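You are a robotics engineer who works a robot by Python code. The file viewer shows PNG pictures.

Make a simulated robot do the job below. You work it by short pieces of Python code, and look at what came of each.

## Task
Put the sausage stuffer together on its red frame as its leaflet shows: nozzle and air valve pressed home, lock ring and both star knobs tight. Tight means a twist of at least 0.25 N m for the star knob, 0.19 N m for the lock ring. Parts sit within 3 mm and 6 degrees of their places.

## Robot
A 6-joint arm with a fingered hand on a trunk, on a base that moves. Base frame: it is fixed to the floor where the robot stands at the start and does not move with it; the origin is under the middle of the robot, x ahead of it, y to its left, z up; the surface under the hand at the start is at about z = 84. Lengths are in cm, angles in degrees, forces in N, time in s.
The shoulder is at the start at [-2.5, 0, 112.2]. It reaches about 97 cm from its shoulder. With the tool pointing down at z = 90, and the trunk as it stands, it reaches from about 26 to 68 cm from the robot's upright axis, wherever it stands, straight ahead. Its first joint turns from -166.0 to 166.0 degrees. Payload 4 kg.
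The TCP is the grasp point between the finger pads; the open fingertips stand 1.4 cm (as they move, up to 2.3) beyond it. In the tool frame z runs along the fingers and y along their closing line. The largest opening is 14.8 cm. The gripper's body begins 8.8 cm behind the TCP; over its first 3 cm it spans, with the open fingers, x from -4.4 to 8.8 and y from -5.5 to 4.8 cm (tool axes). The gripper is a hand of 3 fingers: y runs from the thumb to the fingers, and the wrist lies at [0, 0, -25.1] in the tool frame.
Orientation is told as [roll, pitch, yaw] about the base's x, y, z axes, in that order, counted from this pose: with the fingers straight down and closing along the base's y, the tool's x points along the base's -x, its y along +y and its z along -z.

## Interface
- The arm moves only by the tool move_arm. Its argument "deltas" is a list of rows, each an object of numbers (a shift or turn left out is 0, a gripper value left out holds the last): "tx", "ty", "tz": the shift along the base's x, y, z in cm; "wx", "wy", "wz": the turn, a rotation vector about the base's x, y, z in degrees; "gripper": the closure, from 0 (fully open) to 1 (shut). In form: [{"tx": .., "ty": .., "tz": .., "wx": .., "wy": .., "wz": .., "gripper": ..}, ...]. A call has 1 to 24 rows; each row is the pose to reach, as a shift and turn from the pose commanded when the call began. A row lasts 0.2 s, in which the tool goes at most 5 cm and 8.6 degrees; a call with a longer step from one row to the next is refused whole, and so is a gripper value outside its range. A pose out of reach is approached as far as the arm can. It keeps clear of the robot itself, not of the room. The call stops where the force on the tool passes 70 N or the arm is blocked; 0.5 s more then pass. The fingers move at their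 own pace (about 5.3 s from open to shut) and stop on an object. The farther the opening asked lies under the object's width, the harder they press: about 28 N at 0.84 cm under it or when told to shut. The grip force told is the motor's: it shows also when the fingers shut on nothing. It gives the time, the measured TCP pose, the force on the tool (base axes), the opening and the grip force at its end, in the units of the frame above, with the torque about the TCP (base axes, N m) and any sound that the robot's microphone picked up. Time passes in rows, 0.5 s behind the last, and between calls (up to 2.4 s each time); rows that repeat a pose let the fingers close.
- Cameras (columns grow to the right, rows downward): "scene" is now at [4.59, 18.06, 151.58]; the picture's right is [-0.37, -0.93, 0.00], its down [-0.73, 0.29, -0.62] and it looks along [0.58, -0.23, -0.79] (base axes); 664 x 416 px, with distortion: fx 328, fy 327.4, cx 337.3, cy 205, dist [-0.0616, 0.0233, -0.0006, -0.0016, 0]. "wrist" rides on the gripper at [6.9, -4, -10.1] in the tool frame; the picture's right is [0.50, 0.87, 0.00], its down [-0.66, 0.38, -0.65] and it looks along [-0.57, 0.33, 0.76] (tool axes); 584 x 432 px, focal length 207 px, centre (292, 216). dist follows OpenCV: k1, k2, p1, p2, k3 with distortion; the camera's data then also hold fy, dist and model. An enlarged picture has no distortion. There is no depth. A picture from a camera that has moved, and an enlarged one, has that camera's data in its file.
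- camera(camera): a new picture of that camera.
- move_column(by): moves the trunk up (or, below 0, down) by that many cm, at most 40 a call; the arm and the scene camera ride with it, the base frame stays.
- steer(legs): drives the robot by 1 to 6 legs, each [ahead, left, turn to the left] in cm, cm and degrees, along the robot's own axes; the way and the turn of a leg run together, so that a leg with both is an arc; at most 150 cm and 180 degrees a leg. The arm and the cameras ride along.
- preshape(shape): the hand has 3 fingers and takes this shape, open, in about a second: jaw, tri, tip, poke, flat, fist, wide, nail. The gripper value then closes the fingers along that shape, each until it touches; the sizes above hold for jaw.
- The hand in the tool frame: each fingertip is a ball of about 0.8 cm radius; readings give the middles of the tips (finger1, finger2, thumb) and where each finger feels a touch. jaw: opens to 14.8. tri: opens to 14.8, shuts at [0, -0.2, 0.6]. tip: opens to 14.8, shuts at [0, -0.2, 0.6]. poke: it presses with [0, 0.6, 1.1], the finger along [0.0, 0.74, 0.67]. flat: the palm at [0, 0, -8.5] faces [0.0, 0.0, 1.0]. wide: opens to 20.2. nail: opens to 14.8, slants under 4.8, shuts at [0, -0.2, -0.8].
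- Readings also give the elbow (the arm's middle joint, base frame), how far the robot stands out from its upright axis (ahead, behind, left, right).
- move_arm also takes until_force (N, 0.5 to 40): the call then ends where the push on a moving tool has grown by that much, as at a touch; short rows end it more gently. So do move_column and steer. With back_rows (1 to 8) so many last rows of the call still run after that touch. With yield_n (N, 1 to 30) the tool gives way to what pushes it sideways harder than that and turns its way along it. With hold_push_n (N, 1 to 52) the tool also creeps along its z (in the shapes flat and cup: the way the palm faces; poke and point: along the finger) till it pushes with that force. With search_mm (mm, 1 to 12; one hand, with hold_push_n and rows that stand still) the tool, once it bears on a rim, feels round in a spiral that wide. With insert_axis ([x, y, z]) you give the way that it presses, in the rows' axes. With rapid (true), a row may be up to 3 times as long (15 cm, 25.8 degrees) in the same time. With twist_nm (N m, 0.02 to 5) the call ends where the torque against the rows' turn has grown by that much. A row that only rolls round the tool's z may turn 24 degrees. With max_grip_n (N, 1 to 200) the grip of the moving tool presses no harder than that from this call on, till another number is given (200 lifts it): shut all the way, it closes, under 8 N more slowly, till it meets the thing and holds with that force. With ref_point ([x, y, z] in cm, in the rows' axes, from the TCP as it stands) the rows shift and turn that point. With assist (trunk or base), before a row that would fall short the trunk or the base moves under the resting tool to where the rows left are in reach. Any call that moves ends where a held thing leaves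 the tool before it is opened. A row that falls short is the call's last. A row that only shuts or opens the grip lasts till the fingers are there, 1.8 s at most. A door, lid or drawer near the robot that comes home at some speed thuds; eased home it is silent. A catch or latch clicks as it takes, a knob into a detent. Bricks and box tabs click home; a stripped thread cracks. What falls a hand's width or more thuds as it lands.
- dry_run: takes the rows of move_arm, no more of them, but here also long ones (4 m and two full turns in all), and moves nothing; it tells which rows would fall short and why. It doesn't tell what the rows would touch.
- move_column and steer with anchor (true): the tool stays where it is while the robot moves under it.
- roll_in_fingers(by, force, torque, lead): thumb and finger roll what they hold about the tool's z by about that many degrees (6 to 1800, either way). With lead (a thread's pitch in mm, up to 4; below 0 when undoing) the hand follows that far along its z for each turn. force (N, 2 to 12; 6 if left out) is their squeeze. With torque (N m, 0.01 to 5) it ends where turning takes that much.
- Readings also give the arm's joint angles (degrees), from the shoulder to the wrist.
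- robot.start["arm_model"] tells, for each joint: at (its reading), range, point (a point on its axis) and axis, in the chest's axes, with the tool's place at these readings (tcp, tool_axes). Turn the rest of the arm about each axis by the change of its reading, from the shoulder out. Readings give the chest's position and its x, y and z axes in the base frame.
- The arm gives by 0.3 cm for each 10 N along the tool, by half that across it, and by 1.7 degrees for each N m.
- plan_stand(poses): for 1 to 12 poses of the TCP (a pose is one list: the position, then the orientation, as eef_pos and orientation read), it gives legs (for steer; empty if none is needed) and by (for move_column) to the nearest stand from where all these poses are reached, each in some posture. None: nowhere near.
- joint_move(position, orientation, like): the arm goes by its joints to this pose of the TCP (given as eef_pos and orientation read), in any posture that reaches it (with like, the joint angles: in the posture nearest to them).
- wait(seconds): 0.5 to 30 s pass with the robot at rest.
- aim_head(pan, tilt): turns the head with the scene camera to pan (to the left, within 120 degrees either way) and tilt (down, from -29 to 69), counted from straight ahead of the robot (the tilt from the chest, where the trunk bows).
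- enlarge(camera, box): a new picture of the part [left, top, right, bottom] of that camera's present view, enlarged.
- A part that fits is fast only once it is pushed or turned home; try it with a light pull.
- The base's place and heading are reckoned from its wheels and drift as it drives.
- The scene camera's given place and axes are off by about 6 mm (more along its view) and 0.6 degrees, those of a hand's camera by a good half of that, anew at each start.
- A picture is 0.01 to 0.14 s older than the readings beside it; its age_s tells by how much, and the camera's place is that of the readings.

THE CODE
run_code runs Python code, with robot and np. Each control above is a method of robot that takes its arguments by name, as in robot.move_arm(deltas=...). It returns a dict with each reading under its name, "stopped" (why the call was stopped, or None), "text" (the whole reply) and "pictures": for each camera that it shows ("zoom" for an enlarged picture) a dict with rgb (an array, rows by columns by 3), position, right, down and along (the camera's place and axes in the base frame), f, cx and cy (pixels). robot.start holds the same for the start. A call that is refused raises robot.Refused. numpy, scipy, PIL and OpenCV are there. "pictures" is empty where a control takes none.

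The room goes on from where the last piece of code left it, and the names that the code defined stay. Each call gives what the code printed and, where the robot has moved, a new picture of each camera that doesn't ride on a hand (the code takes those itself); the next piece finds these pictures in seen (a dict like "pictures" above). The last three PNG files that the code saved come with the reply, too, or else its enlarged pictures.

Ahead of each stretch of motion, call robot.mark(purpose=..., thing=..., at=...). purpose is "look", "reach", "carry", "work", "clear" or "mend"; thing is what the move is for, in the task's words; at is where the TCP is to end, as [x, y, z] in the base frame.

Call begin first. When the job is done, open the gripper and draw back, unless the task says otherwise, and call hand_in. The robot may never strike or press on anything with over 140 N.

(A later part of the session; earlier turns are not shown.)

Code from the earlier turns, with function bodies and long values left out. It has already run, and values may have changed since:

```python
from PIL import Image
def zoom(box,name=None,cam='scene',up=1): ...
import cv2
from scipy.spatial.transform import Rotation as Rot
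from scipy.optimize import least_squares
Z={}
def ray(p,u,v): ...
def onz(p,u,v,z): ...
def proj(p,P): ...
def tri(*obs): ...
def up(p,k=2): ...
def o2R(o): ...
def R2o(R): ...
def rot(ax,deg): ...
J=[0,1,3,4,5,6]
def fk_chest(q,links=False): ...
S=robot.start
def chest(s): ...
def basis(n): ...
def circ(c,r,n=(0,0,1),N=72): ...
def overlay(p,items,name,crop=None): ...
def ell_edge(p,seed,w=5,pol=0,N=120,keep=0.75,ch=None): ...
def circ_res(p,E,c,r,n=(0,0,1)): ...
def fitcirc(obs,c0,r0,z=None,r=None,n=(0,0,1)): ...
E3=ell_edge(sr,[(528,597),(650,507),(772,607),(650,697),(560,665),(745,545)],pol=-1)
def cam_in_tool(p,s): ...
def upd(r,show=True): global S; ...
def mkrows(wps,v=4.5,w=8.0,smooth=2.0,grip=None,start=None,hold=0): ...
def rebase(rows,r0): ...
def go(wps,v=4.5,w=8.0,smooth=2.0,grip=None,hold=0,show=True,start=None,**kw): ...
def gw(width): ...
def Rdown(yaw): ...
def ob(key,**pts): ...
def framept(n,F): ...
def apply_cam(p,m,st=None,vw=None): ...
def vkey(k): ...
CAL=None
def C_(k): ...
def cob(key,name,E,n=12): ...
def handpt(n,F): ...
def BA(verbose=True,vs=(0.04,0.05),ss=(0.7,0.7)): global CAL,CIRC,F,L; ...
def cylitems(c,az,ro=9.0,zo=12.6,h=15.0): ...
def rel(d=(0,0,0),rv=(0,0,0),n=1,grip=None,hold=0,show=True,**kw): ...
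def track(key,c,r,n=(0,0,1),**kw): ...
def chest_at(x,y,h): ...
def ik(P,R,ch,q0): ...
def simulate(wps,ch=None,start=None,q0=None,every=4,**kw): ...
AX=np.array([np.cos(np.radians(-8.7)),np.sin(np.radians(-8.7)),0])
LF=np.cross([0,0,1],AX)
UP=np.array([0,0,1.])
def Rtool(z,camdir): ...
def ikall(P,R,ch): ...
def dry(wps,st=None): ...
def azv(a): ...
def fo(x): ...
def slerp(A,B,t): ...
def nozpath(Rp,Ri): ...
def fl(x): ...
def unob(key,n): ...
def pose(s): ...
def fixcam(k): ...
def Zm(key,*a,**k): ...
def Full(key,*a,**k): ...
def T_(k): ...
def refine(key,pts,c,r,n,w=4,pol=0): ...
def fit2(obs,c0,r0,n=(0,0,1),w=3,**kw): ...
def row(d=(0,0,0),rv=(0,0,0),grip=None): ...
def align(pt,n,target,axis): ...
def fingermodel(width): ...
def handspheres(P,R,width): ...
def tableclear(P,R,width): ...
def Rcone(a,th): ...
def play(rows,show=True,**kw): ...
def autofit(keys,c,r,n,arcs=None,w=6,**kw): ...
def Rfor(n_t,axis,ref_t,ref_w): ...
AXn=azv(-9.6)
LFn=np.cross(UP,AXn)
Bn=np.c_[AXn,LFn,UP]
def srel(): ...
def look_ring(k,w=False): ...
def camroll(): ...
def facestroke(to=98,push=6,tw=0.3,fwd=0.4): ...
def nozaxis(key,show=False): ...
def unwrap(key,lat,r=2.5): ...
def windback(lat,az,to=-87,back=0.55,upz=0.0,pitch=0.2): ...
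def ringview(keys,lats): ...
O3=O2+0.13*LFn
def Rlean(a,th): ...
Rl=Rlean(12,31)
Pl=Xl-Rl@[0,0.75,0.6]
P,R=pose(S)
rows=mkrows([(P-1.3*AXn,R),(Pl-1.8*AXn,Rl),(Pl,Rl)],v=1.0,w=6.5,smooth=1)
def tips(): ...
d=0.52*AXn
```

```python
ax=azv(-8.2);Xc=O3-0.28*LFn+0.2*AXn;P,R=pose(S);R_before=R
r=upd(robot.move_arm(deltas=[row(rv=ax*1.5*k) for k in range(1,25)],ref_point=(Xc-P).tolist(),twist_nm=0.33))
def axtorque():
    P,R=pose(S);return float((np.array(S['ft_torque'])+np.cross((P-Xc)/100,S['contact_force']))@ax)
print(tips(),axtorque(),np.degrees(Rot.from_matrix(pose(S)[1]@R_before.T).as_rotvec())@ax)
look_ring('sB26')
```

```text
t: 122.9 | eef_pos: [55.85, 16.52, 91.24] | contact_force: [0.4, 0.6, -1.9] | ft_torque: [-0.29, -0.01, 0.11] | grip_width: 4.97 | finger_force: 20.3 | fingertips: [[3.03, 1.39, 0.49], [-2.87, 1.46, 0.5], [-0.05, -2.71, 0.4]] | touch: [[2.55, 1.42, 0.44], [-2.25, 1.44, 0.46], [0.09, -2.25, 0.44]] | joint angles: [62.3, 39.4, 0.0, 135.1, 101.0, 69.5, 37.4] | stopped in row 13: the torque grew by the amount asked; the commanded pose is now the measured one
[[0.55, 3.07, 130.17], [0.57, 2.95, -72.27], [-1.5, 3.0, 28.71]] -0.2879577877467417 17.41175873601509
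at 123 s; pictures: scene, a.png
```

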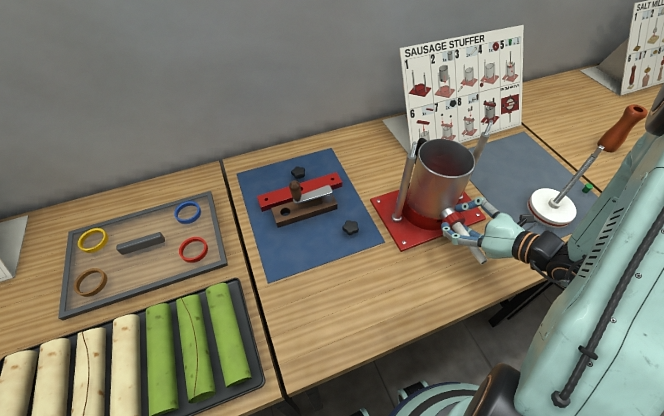

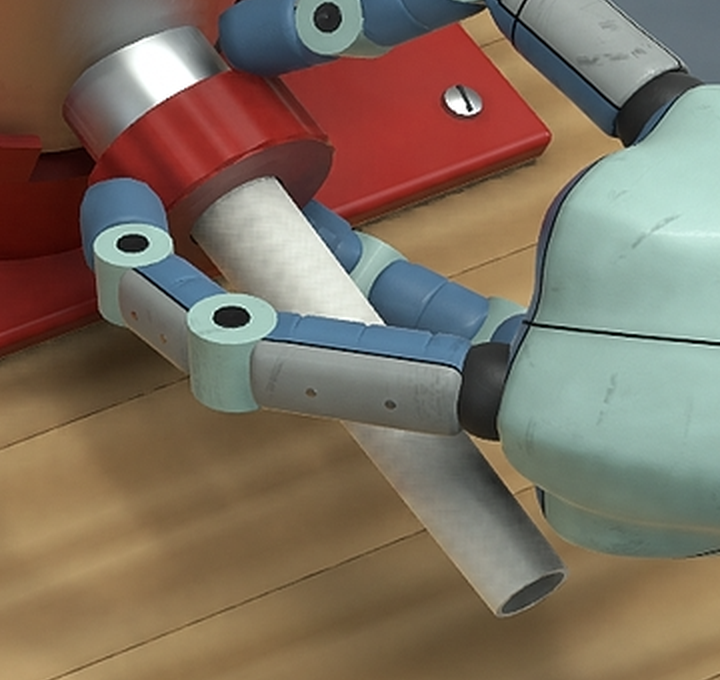

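```python
VAL=L['valve'].copy();PIN=L['pin'].copy();ROD=L['rod'].copy();d=PIN-ROD;azp=np.degrees(np.arctan2(d[1],d[0]));print(VAL,PIN,ROD,azp)
Rv=rot(np.cross(UP,azv(azp)),17.5)@Rdown(azp+90);print(Rv[:,2])
stD=(25.5,28,-8.3);ch=chest_at(*stD)
for nm,P,R in [('valve',VAL,Rv),('pin',PIN+2*UP,Rv),('rod',ROD-5*UP,Rdown(0)),('rodhigh',[56,10,123],Rdown(-20)),('cylhigh',[65,15.3,123],Rdown(-20)),('bar',L['barC'],Rdown(-99)),('knob2',L['knob2'],Rdown(-99)),('postR',L['tR']+3*UP,Rdown(-99)),('crank',[64,7,122],Rdown(-99))]:
    print(nm,[q[J].round(0) for q in ikall(np.array(P,float),R,ch)][:1])
robot.mark(purpose='clear',thing='lock ring',at=[48,10,106])
r=upd(robot.move_arm(deltas=[row(rv=-ax*2,grip=gw(5.7)),row(rv=-ax*2,grip=gw(5.7)),row(rv=-ax*2,grip=gw(5.7))],ref_point=(Xc-pose(S)[0]).tolist()));print(tips())
```

```text
[ 46.991 -27.123  86.597] [ 48.72  -15.583  88.029] [ 48.05  -12.154 106.708] -78.94292773949262
[-0.058  0.295 -0.954]
valve []
pin [array([  54.,   43.,   86.,   12.,   65., -171.])]
rod [array([  52.,   18.,  105.,    8.,   52., -155.])]
rodhigh [array([  24.,   -9.,  100.,    3.,   81., -103.])]
cylhigh [array([ 10.,   1.,  89.,   1.,  83., -89.])]
bar [array([-20.,  53.,  65.,  -3.,  55.,  22.])]
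knob2 [array([-17.,  65.,  39.,  -2.,  69.,  18.])]
postR [array([ 22.,   7.,  98.,   3.,  68., -22.])]
crank [array([ 22.,   4.,  86.,   3.,  82., -21.])]
t: 124.4 | eef_pos: [55.91, 16.52, 91.28] | contact_force: [0.6, -0.6, -0.7] | mean force: [-0.24, 0.1, -0.78] | ft_torque: [0.03, -0.04, 0.0] | grip_width: 5.55 | finger_force: 0.1 | fingertips: [[3.32, 1.73, 0.52], [-2.96, 1.69, 0.67], [0.0, -3.02, 0.46]] | touch: [[2.58, 1.55, 0.45], -, -] | joint angles: [62.0, 39.2, 0.0, 135.6, 102.0, 69.3, 35.5]
[[0.63, 3.41, 133.16], [0.49, 3.12, -78.63], [-1.78, 3.22, 27.86]]
at 124 s; pictures: scene
```

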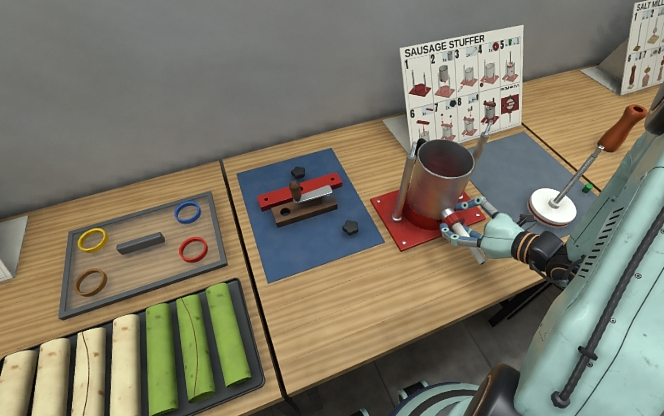

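```python
q=C_('sB9');a_=onz(q,681,738,86.5);b_=onz(q,547,730,86.27);c_=onz(q,499,588,86.27);print('gap',(b_-a_)@AX,'bar width',(c_-b_)@AX,(a_-L['barC'])@LF,(L['knob2']-L['barC'])@AX,(L['knob2']-L['barC'])@LF)
Rv=rot(np.cross(UP,azv(azp)),17.5)@Rdown(azp-150)
P,R=pose(S)
wp=[(P-4.5*R[:,2]+0.3*UP,R),([50,13,101],slerp(R,Rv,.3)),([47,-3,113],Rv)]
qq=simulate(wp,every=3);dry(wp)
rows=mkrows(wp,smooth=1.5)
for i,rw in enumerate(rows[:7]):
    Pk=P+[rw['tx'],rw['ty'],rw['tz']];Rk=Rot.from_rotvec(np.radians([rw['wx'],rw['wy'],rw['wz']])).as_matrix()@R
    sp=handspheres(Pk,Rk,5.7);q=(sp[:,:3]-Xc)@Bn;rr=np.hypot(q[:,1],q[:,2])
    print(i,(np.hypot(np.maximum(rr-.9,0),np.maximum(-11.1-q[:,0],0))-sp[:,3]).min().round(2),end='; ')
```

```text
gap 1.3918293973993827 bar width 3.9521489724439927 8.77650467142205 6.330939261377704 -1.555758739855004
0 [54.9 16.4 91.8] [ 64.  38. 136. 100.  69.  36.] 0.0 wrist [ 33.  14. 103.] elbow [ 35.  20. 137.]
3 [50.8 14.3 97.9] [ 70.  26. 130.  75.  66.  52.] 0.0 wrist [ 31.   8. 112.] elbow [ 32.  25. 143.]
6 [ 49.4   9.6 103.6] [ 68.  22. 110.  48.  71.  69.] 0.0 wrist [ 36.   1. 123.] elbow [ 32.  28. 144.]
9 [ 48.2   3.2 108.3] [65. 27. 86. 27. 84. 74.] 0.0 wrist [ 42.  -6. 131.] elbow [ 34.  25. 142.]
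12 [ 47.1  -2.5 112.6] [61. 34. 63. 11. 97. 70.] 0.0 wrist [ 48. -10. 136.] elbow [ 36.  22. 139.]
13 [ 47.  -3. 113.] [61. 35. 61. 10. 98. 69.] 0.0 wrist [ 48. -10. 137.] elbow [ 36.  22. 139.]
rows 14 worst 0.0 max dq 10.2
every row is in reach
fingertips at the last pose, as now bent (base frame): [[47.8, -6.3, 111.5], [43.7, -1.8, 113.0], [49.2, -1.0, 113.1]]
0 1.17; 1 1.57; 2 3.37; 3 5.58; 4 7.68; 5 9.72; 6 11.89;
at 124 s; pictures: scene
```

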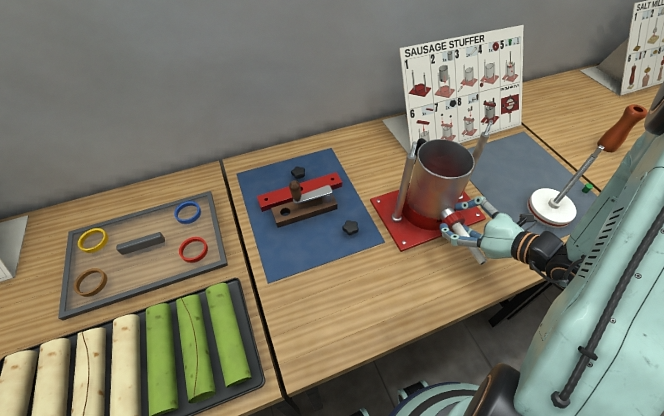

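```python
for rw in rows[3:]: rw['gripper']=gw(3.8)
r=play(rows,False)
look_ring('sB27');print(nozaxis('sB27'));ringview(['sB12','sB27'],[.08,nozaxis('sB27')[0]])
robot.mark(purpose='reach',thing='air valve',at=VAL.tolist())
x,y,h=S['robot x, y, heading'];d=rot(UP,-h)@[25.5-x,28-y,0]
if not r['stopped']:
    r=upd(robot.steer(legs=[[float(d[0]),float(d[1]),0]]));STAND=3;print(S['robot x, y, heading'])
Full('wD0')
```

```text
(np.float64(0.03), np.float64(0.9), 32, np.float64(-10.2), np.float64(-2.5), np.float64(-0.1))
t: 130.1 | eef_pos: [46.16, -20.48, 113.02] | contact_force: [0.4, -0.6, -1.1] | ft_torque: [0.0, 0.01, 0.01] | grip_width: 3.88 | finger_force: 0.1 | fingertips: [[2.35, 1.32, 0.54], [-2.25, 1.33, 0.5], [-0.02, -2.69, 0.63]] | joint angles: [60.7, 34.6, 0.0, 61.2, 9.9, 97.4, 69.1]
[25.22, 27.94, -8.3]
at 130 s; pictures: scene, a.png, wD0.png
```

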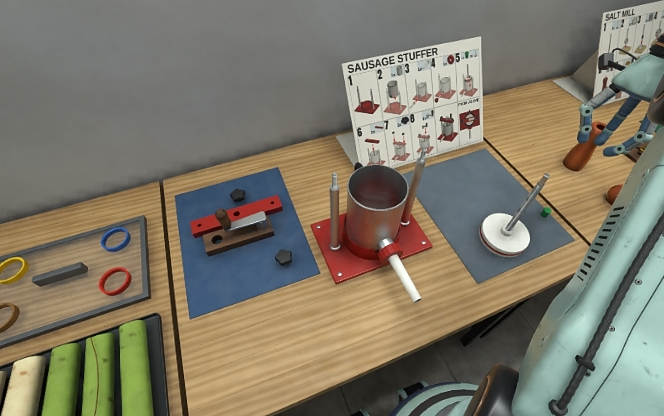

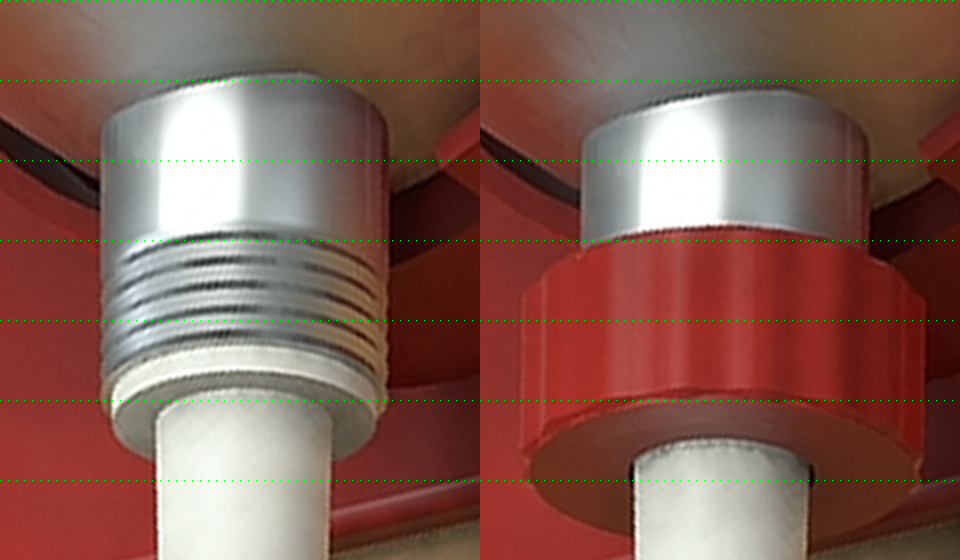

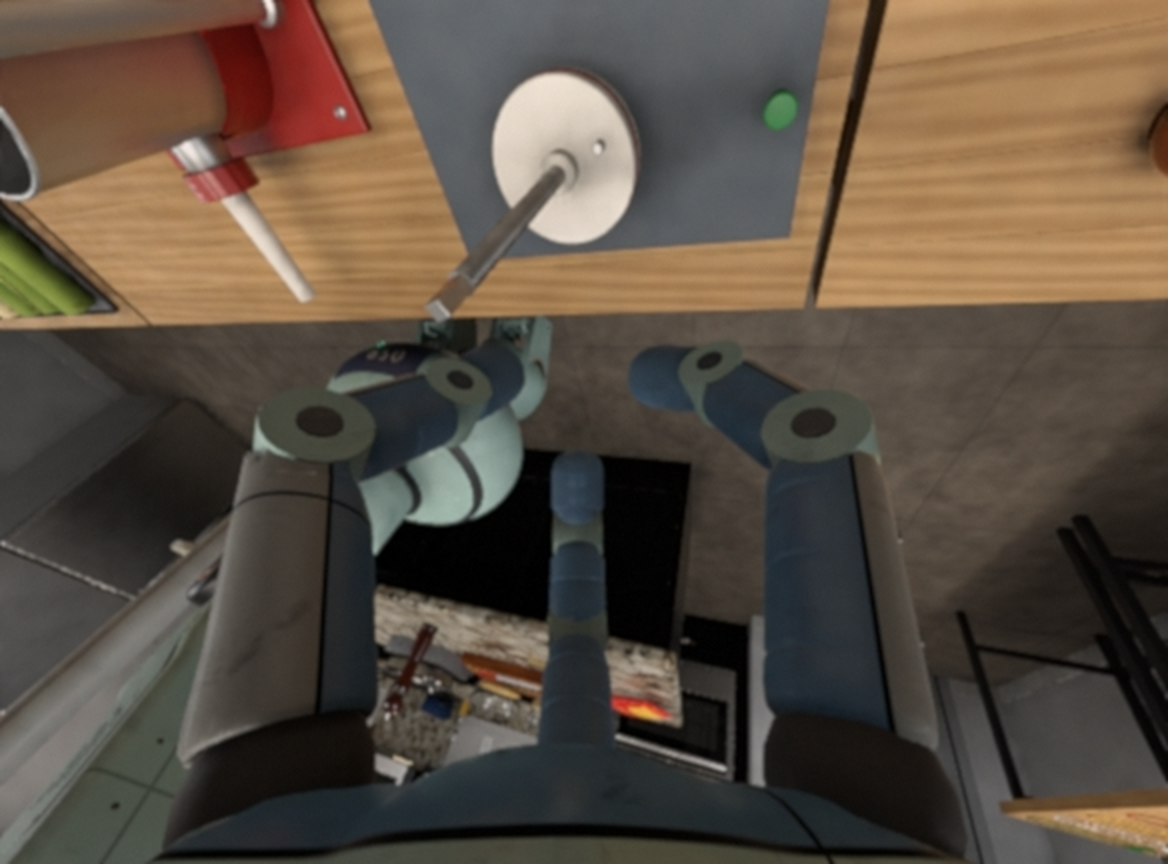

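```python
Zm('wD0a',[150,10,430,170],'wrist');Zm('sD0a',[300,140,445,305]);Zm('sD0b',[465,165,585,290])
```

```text
at 130 s; pictures: wD0a.png, sD0a.png, sD0b.png
```

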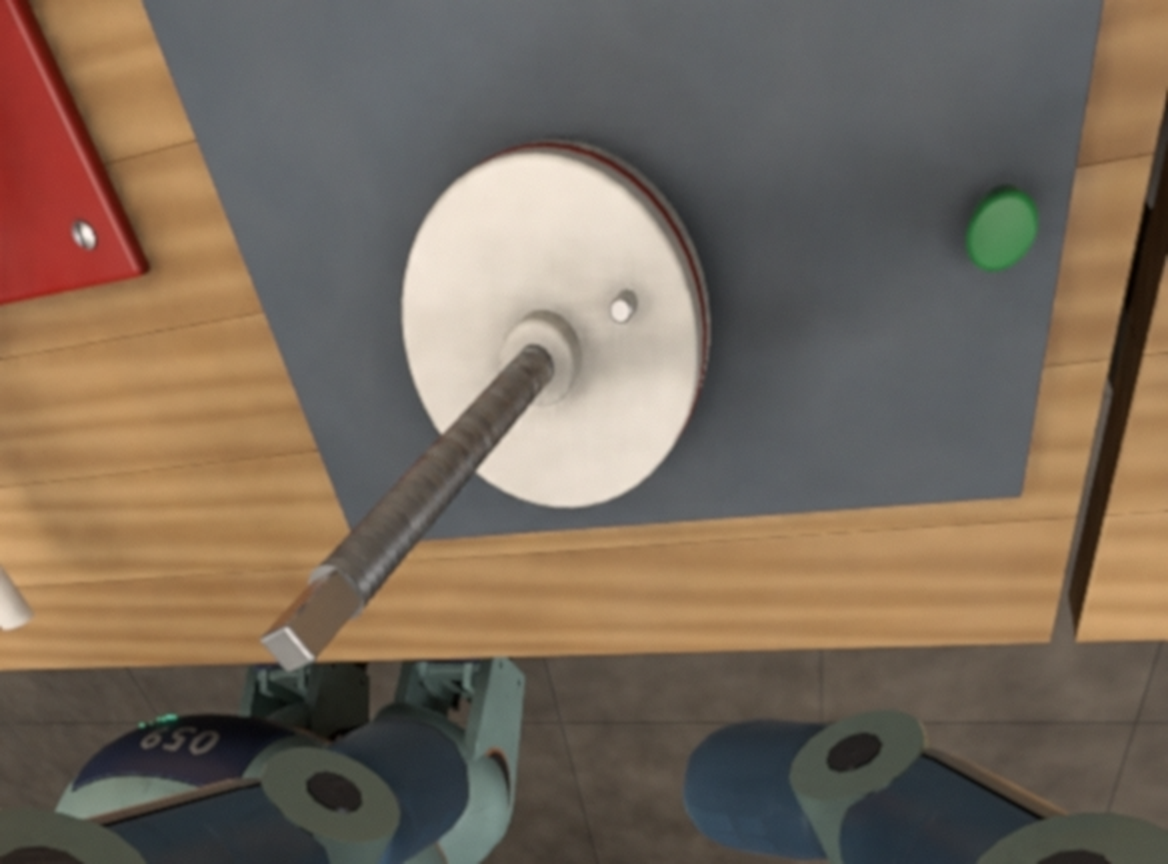

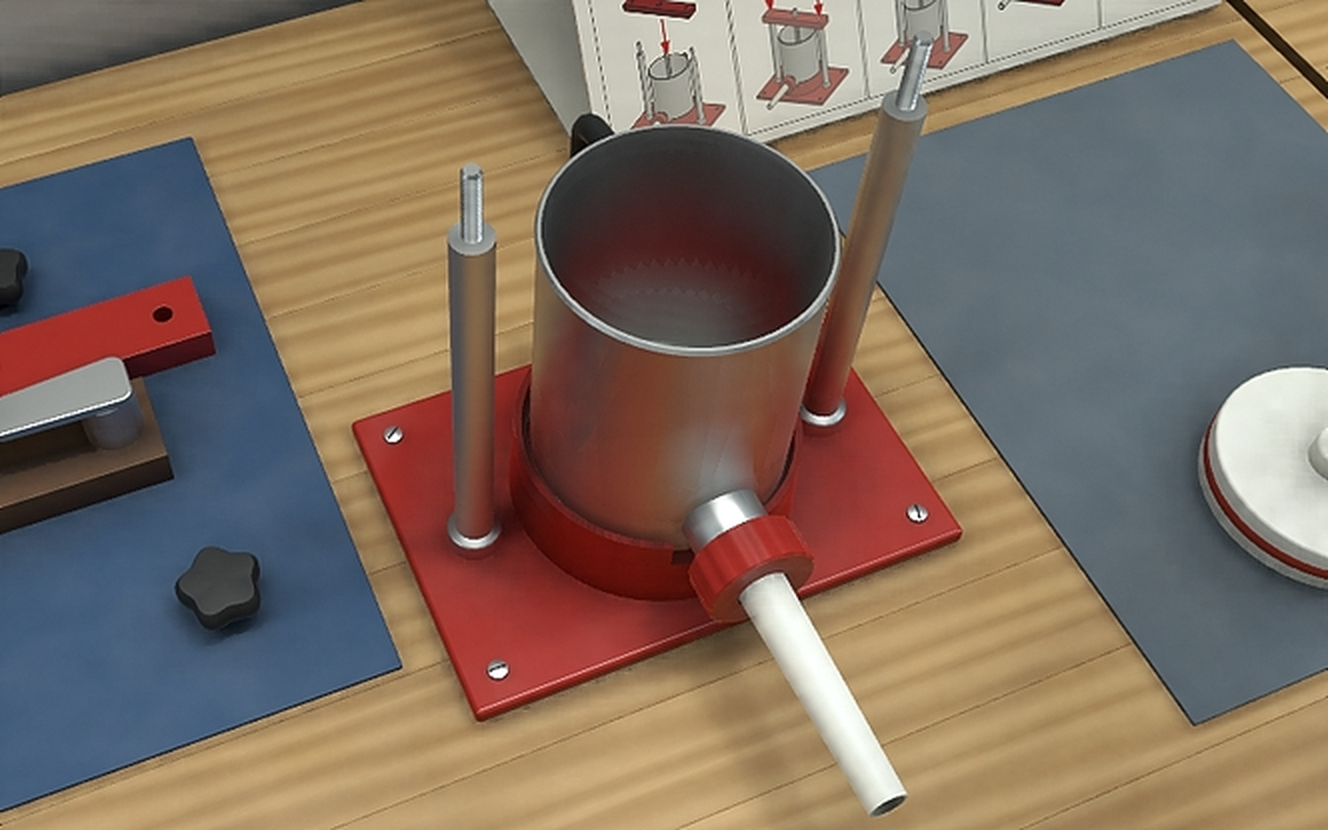

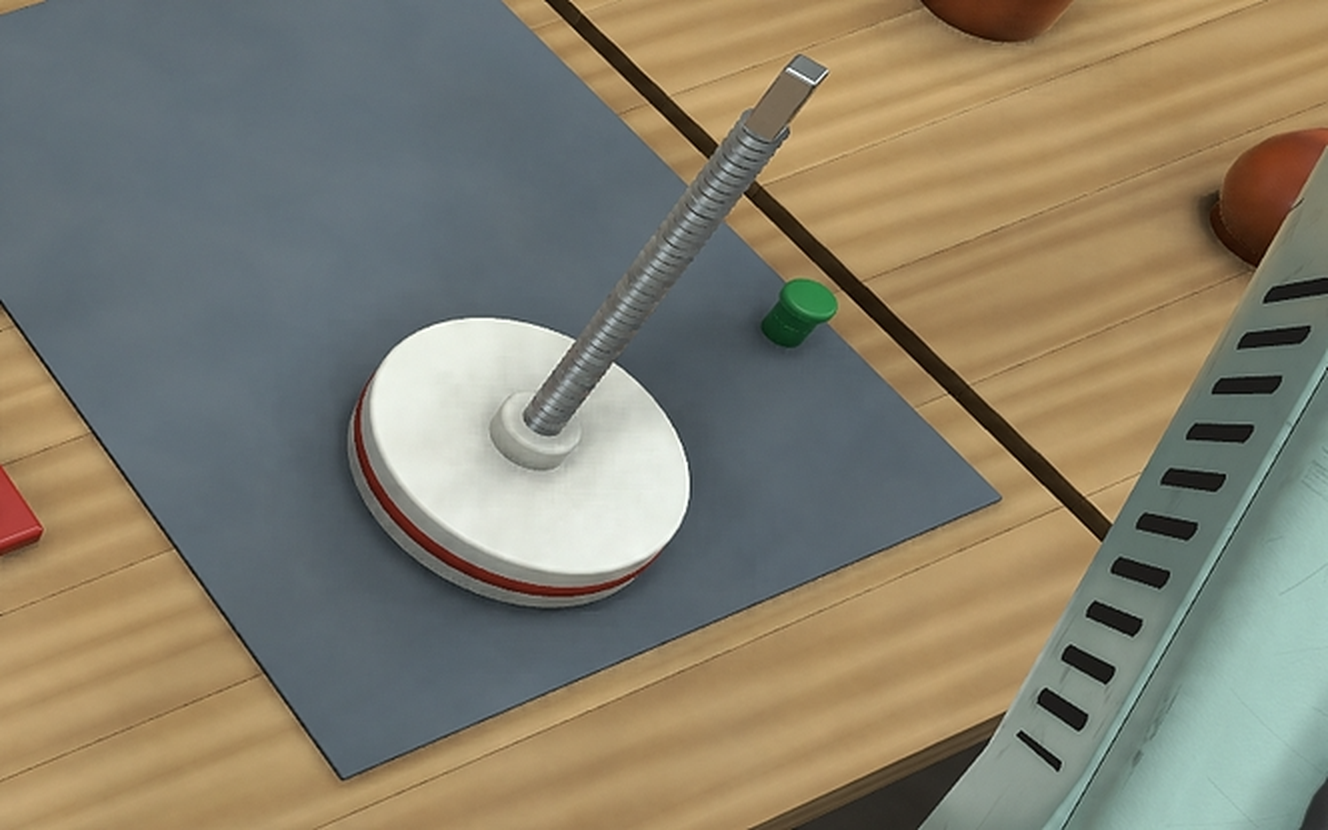

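```python
ob('wD0a',sFR=(84,234),pin=(620,311),valve=(1001,233),rod=(286,649),m_gFR=(1021,495))
ob('sD0a',sBL=(393,434),sFL=(498,670),sFR=(917,513),tL=(471,171),hL=(472,238),tR=(922,37),hR=(906,106),m_bFR=(400,666),m_bBR=(191,137),m_gFL=(1195,724),m_gBR=(1234,39),barR=(163,314))
ob('sD0b',m_gFL=(343,778),m_gFR=(1002,498),rod=(807,68),valve=(809,297))
unob('w_valve','valve')
BA(vs=(0.07,0.06))
VAL=L['valve'].copy();PIN=L['pin'].copy();ROD=L['rod'].copy()
print('by wrist',onz(C_('wD0a'),1001,233,VAL[2]),onz(C_('wD0a'),620,311,PIN[2]),CAL['vw'][vkey('wD0a')])
Ep1=ell_edge(Z['wD0a'],[(402,310),(440,200),(540,150),(650,210),(701,340),(670,455),(570,508),(450,440)],pol=-1,w=4,keep=.8)
Ep2=ell_edge(Z['sD0b'],[(370,405),(400,340),(480,318),(600,358),(690,480),(655,552),(570,574),(440,520)],pol=-1,w=4,keep=.7)
print('piston',fitcirc([(C_('wD0a'),Ep1),(C_('sD0b'),Ep2),(C_('s_right'),E3)],[48,-12,87],5.5))
Ec=ell_edge(Z['sD0a'],[(541,225),(580,158),(680,127),(790,162),(835,240),(800,315),(700,348),(590,310)],pol=1,w=4,keep=.6)
print('cyl',fitcirc([(C_('sD0a'),Ec)],CIRC['cyl'][:3],5.8,z=103.1))
```

```text
rms 0.93 [('sA1_hand', 'Ht2p', [3.5, -0.7]), ('w00', 'Ht3p', [4.4, -0.2]), ('wA3', 'hL', [1.1, 4.2]), ('wB11', 'tL', [0.7, 5.8]), ('w_right', 'valve', [-2.2, 4.0])]
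{'x': 65.03, 'y': 15.42, 'yaw': -9.05, 'zm': 84.14, 'a': 6.8, 'b': 10.81, 'zs': 85.1, 'd': 9.2, 'zt': 110.05, 'zh': 106.47, 'r2': 6.64, 'z2': -4.74, 'w2': 0.91, 'r3': 7.81, 'z3': -1.53, 'w3': 0.84}
sd {'x': 0.07, 'y': 0.07, 'yaw': 0.08, 'zm': 0.06, 'zt': 0.06}
scene [ 0.377 -0.369  0.059 -0.361  0.578  0.644] [0.057 0.061 0.111 0.039 0.041 0.043]
wrist [ 0.182 -0.334  0.184  0.082  0.221  0.034] [0.014 0.043 0.063 0.034 0.038 0.039]
{0: array([ 0.028, -0.212, -0.228]), 1: array([-0.096, -0.271, -0.155]), 2: array([-0.119,  0.204, -0.112])}
{'barC': [86.74, 40.98, 86.25], 'barL': [88.13, 50.04, 86.23], 'barR': [85.33, 31.87, 86.26], 'blkFL': [79.74, 50.94, 86.5], 'blkFR': [77.23, 35.23, 86.34], 'crank': [81.24, 44.43, 96.0], 'knob1': [69.68, 36.03, 86.3], 'knob2': [92.76, 38.47, 86.08], 'leafBR': [75.31, -33.53, 86.13], 'noz': [81.78, 47.64, 97.44], 'pin': [48.5, -15.44, 88.05], 'ring': [96.44, 47.24, 86.35], 'rod': [47.84, -12.01, 106.74], 'valve': [46.82, -27.02, 86.55]} {'cyl': array([ 64.958,  15.278, 102.934,   5.839]), 'cyl0': array([ 63.332, -21.286,  99.26 ,   5.823]), 'cyl1': array([ 64.982,  15.402, 107.209,   5.825])}
by wrist [ 46.804 -27.035  86.546] [ 48.485 -15.429  88.048] [ 0.021  0.024 -0.034 -0.004 -0.003  0.005]
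piston (array([ 47.807, -11.998,  86.977,   5.58 ]), 0.010509132214308714)
cyl (array([ 64.855,  15.507, 103.1  ,   5.82 ]), 0.0036787547386785135)
at 130 s; pictures: none, as the robot has not moved
```

```python
Xv=np.array([VAL[0],VAL[1],84.14+1.4]);Pv=Xv-Rv@[0,0,.6]
r=go([([46.8,-26.5,101],Rv),(Pv+2.5*UP,Rv),(Pv,Rv)],v=4,smooth=3,show=False);print(r['stopped'],pose(S)[0]-Pv,S['contact_force'],S.get('touch'))
Zm('wD1',[240,150,340,235],'wrist',save=False)
overlay(C_('wD1'),[circ(VAL-0.12*UP,.95),circ([VAL[0],VAL[1],84.14],.75)],'a.png')
```

```text
None [0.187 0.088 0.122] [-0.4, -2.5, 4.6] [[2.0, 1.13, 1.3], None, None]
at 133 s; pictures: scene, a.png
```

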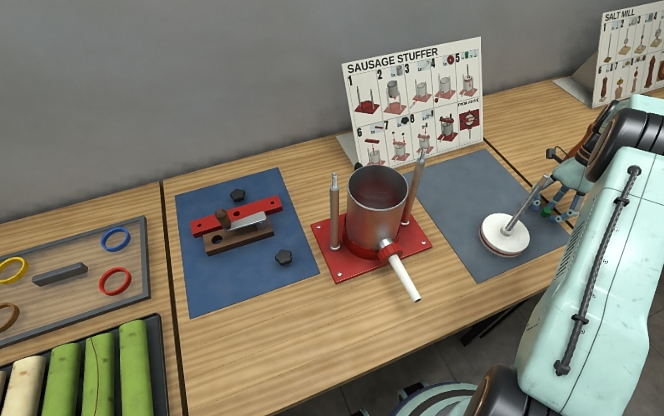

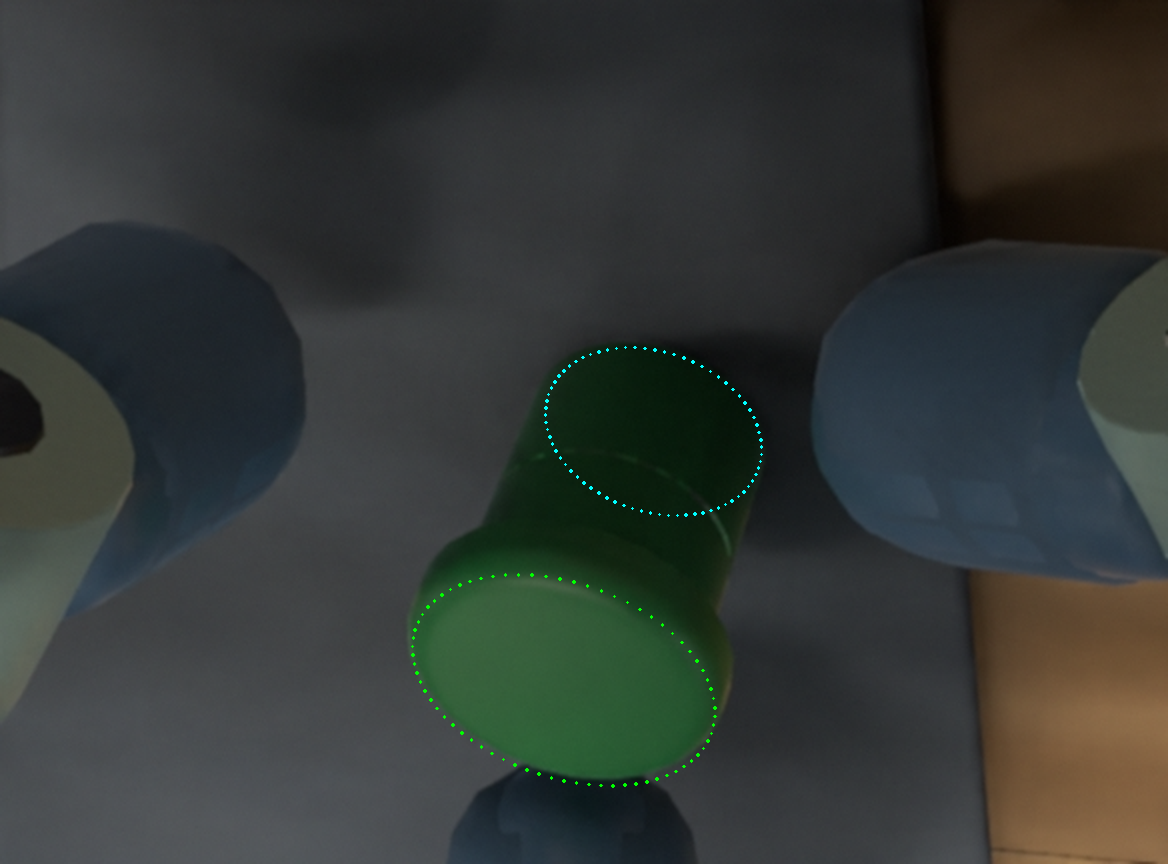

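```python
d=np.array([-0.12,-0.1,0.0])
r=upd(robot.move_arm(deltas=[row(d+0.3*UP,grip=gw(2.6)),row(d+0.3*UP),row(d+0.08*UP),row(d+0.08*UP,grip=gw(0.3)),row(d+0.08*UP)],max_grip_n=18));print(pose(S)[0]-Pv)
Zm('wD2',[240,150,340,235],'wrist',save=False)
overlay(C_('wD2'),[circ(VAL-0.12*UP,.95),circ([VAL[0],VAL[1],84.14],.78)],'a.png')
Zm('sD2',[525,192,570,228])
```

```text
t: 134.0 | eef_pos: [46.81, -27.04, 86.19] | contact_force: [-0.5, 1.0, 0.3] | mean force: [-0.07, -0.12, 0.91] | ft_torque: [0.02, 0.02, -0.01] | grip_width: 2.44 | finger_force: 18.1 | fingertips: [[1.12, 0.63, 0.19], [-1.13, 0.56, 0.14], [-0.08, -1.38, 0.27]] | touch: [[0.71, 0.31, 0.11], [-0.68, 0.34, 0.03], [0.02, -1.08, 0.21]] | joint angles: [59.4, 62.2, 0.0, 53.5, 10.0, 78.0, 66.7]
[-0.034  0.095  0.071]
at 134 s; pictures: scene, a.png, sD2.png
```

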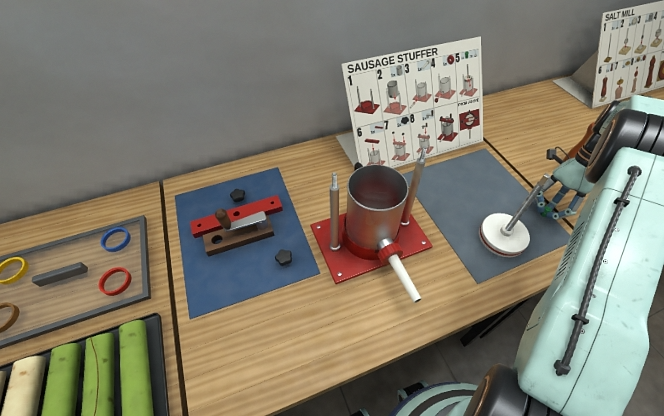

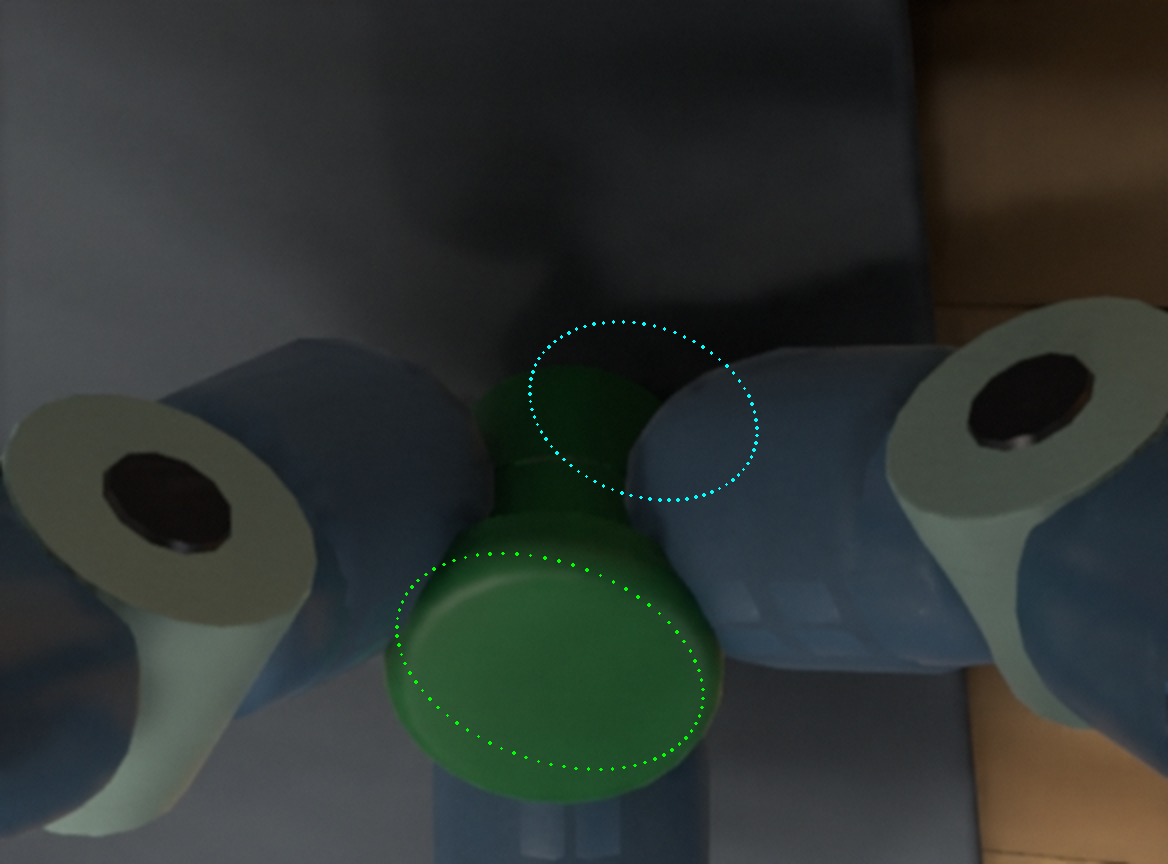

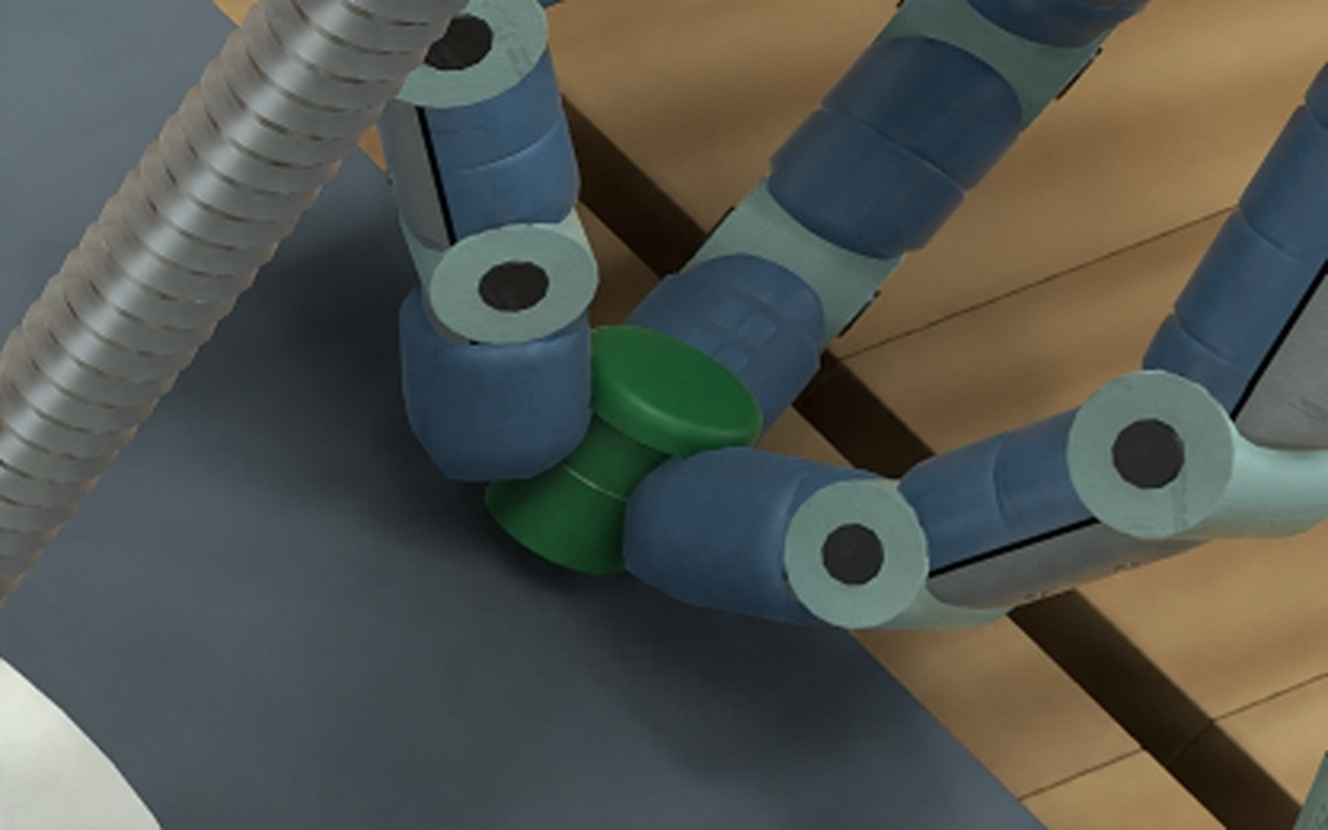

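```python
P,R=pose(S)
VPROF=[(0,.78),(1.0,.78),(1.05,.73),(1.85,.73),(1.9,.97),(2.0,1.0),(2.25,1.0),(2.35,.94),(2.4,.84)]
def hullres(p,pts,c,n,prof):
    X=np.vstack([proj(p,circ(c+n*h,r,n,64)) for h,r in prof]).astype(np.float32);H=cv2.convexHull(X)[:,0].astype(float)
    A=np.vstack([proj(p,circ(c+n*h,r,n,64)) for h,r in prof])[cv2.convexHull(X,returnPoints=False)[:,0]];B=np.roll(A,-1,0);t=B-A;nn=np.c_[t[:,1],-t[:,0]];nn/=np.linalg.norm(nn,axis=1)[:,None]+1e-12
    if ((A.mean(0)-A)*nn).sum(1).mean()>0: nn=-nn
    return np.array([((q-A)*nn).sum(1).max() for q in np.array(pts,float)])
capw=[(386,655),(410,735),(480,788),(565,803),(650,785),(708,730),(724,665),(556,513),(480,528),(630,527)]
basew=[(560,364),(500,383),(476,410),(620,374),(658,398)]
caps=[(622,325),(680,340),(735,380),(762,425),(745,450),(690,456),(630,440),(597,412)]
bases=[(485,495),(500,530),(545,562),(595,574),(622,571)]
def fitvalve(obs,x0):
    def f(x):
        n=np.array([x[3],x[4],-1]);n/=np.linalg.norm(n);res=[]
        for p,cap,base,wt,off in obs:
            c=x[:3]+(x[5:8] if off else 0)
            res+=[wt*hullres(p,cap,c,n,VPROF[4:]),wt*hullres(p,base,c,n,VPROF[:2])]
        return np.r_[np.concatenate(res),x[5:8]/0.04]
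    s=least_squares(f,np.r_[x0,0,0,0],loss='soft_l1',f_scale=2,diff_step=None,x_scale=.1);n=np.array([s.x[3],s.x[4],-1]);return s.x[:3],n/np.linalg.norm(n),s.x[5:],np.abs(s.fun).mean()
print('check on the standing valve',hullres(C_('wD1'),[(408,635),(440,550),(540,517),(680,570),(733,670),(700,750),(610,779),(470,740)],np.array([*VAL[:2],84.14]),UP,VPROF[4:]).round(0),hullres(C_('wD1'),[(550,380),(630,341),(720,370),(766,450)],np.array([*VAL[:2],84.14]),UP,VPROF[:2]).round(0))
vb_t,vn_t,off,e=fitvalve([(T_('wD2'),capw,basew,1,0),(T_('sD2'),caps,bases,1,1)],[0,0,1.6,0,0]);print(vb_t,vn_t,off,e,'world',P+R@vb_t,R@vn_t,np.degrees(np.arccos((R@vn_t)[2])))
ims=[]
for k,crop in (('sB3',(540,600,960,830)),('sB25',(700,130,1200,730)),('sA1_hand',(430,0,900,400))):
    it=[np.vstack([circ([0,0,z],r,N=120) for z in (-9.6,-11.5)]) for r in (4.4,5.0)]+[np.array([azv(210)*r+[0,0,z] for z in np.arange(-13.5,-9,.1) for r in (4.4,5.0)])]
    im=overlay(T_(k),it,'tmp.jpg',crop=crop);ims.append(np.pad(np.array(im),((0,600-im.height),(0,0),(0,0))))
Image.fromarray(np.hstack(ims)).save('a.png')
```

```text
check on the standing valve [ -1.  10.   9.   5.   0.  -7. -13.  -6.] [1. 3. 3. 0.]
[-0.052  0.029  1.888] [-0.008 -0.045 -0.999] [ 0.362 -0.016 -0.157] 2.270704855565738 world [ 46.653 -26.527  84.393] [ 0.087 -0.261  0.961] 15.99074864324786
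at 134 s; pictures: a.png
```

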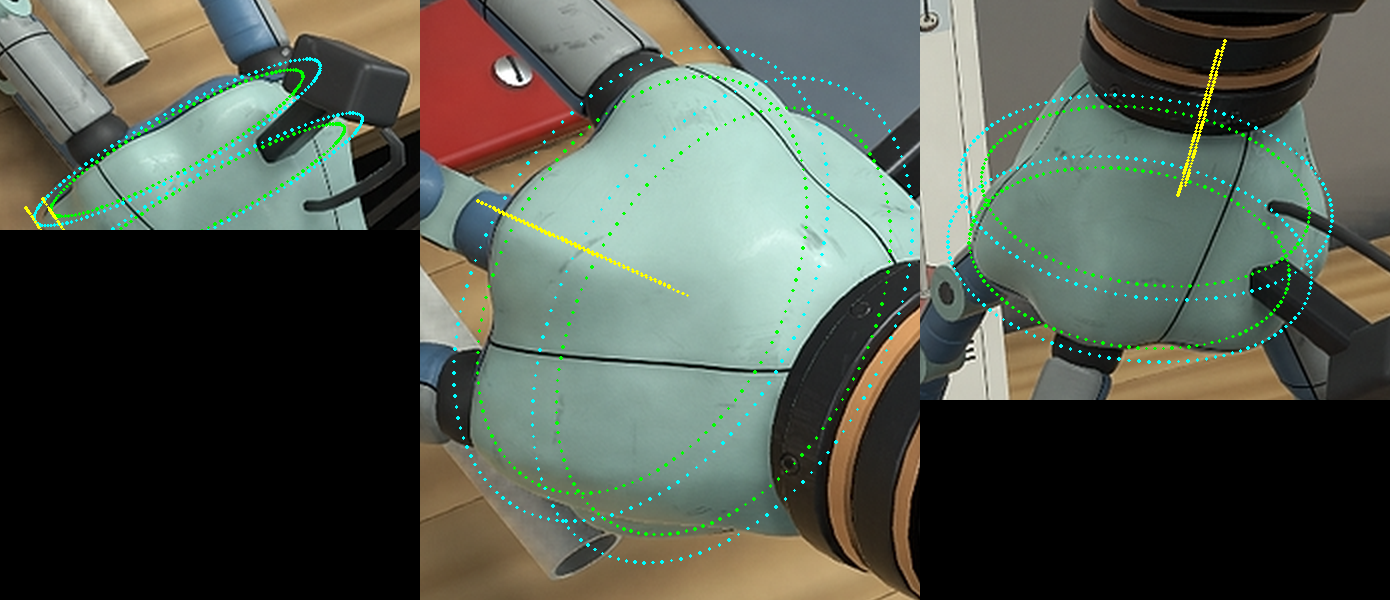

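```python
d=PIN-ROD;azp=np.degrees(np.arctan2(d[1],d[0]))
Rv2=rot(np.cross(UP,azv(azp)),11.5)@Rdown(azp-150)
Ph=PIN+1.8*UP-Rv2@vb_t
def rodclear(P,R,wd):
    sp=handspheres(P,R,wd);dz=np.maximum(sp[:,2]-ROD[2],0);return (np.hypot(np.maximum(np.linalg.norm(sp[:,:2]-ROD[:2],axis=1)-.72,0),dz)-sp[:,3]).min().round(2)
print(rodclear(Ph,Rv2,1.3),rodclear(Ph-2.8*UP,Rv2,3))
robot.mark(purpose='carry',thing='air valve',at=(Ph-2.5*UP).tolist())
r=go([(P+[0,0,4],R),(Ph+3*azv(azp)+0.6*UP,Rv2),(Ph+0.15*azv(azp),Rv2)],v=3,smooth=3)
Zm('wD3',[240,125,340,225],'wrist',save=False);Zm('sD3',[495,190,555,245],save=False)
P,R=pose(S);vb=P+R@vb_t;vn=R@vn_t
it=[circ(PIN,.3),circ(vb,.78,vn),circ(vb+2.25*vn,1.0,vn),circ([*ROD[:2],86.98],5.58,N=150)]
overlay(C_('wD3'),it,'a.png');overlay(C_('sD3'),it,'b.png')
```

```text
0.54 0.54
t: 136.2 | eef_pos: [48.5, -16.03, 91.62] | contact_force: [-0.2, -0.2, 0.5] | ft_torque: [-0.03, 0.01, -0.03] | grip_width: 2.28 | finger_force: 18.3 | fingertips: [[1.12, 0.63, 0.19], [-1.13, 0.62, 0.29], [-0.08, -1.38, 0.27]] | touch: [[0.77, 0.24, 0.19], [-0.71, 0.33, 0.23], [0.0, -1.01, 0.2]] | joint angles: [53.7, 38.0, 0.0, 90.9, 11.2, 58.2, 69.9]
at 136 s; pictures: scene, a.png, b.png
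```

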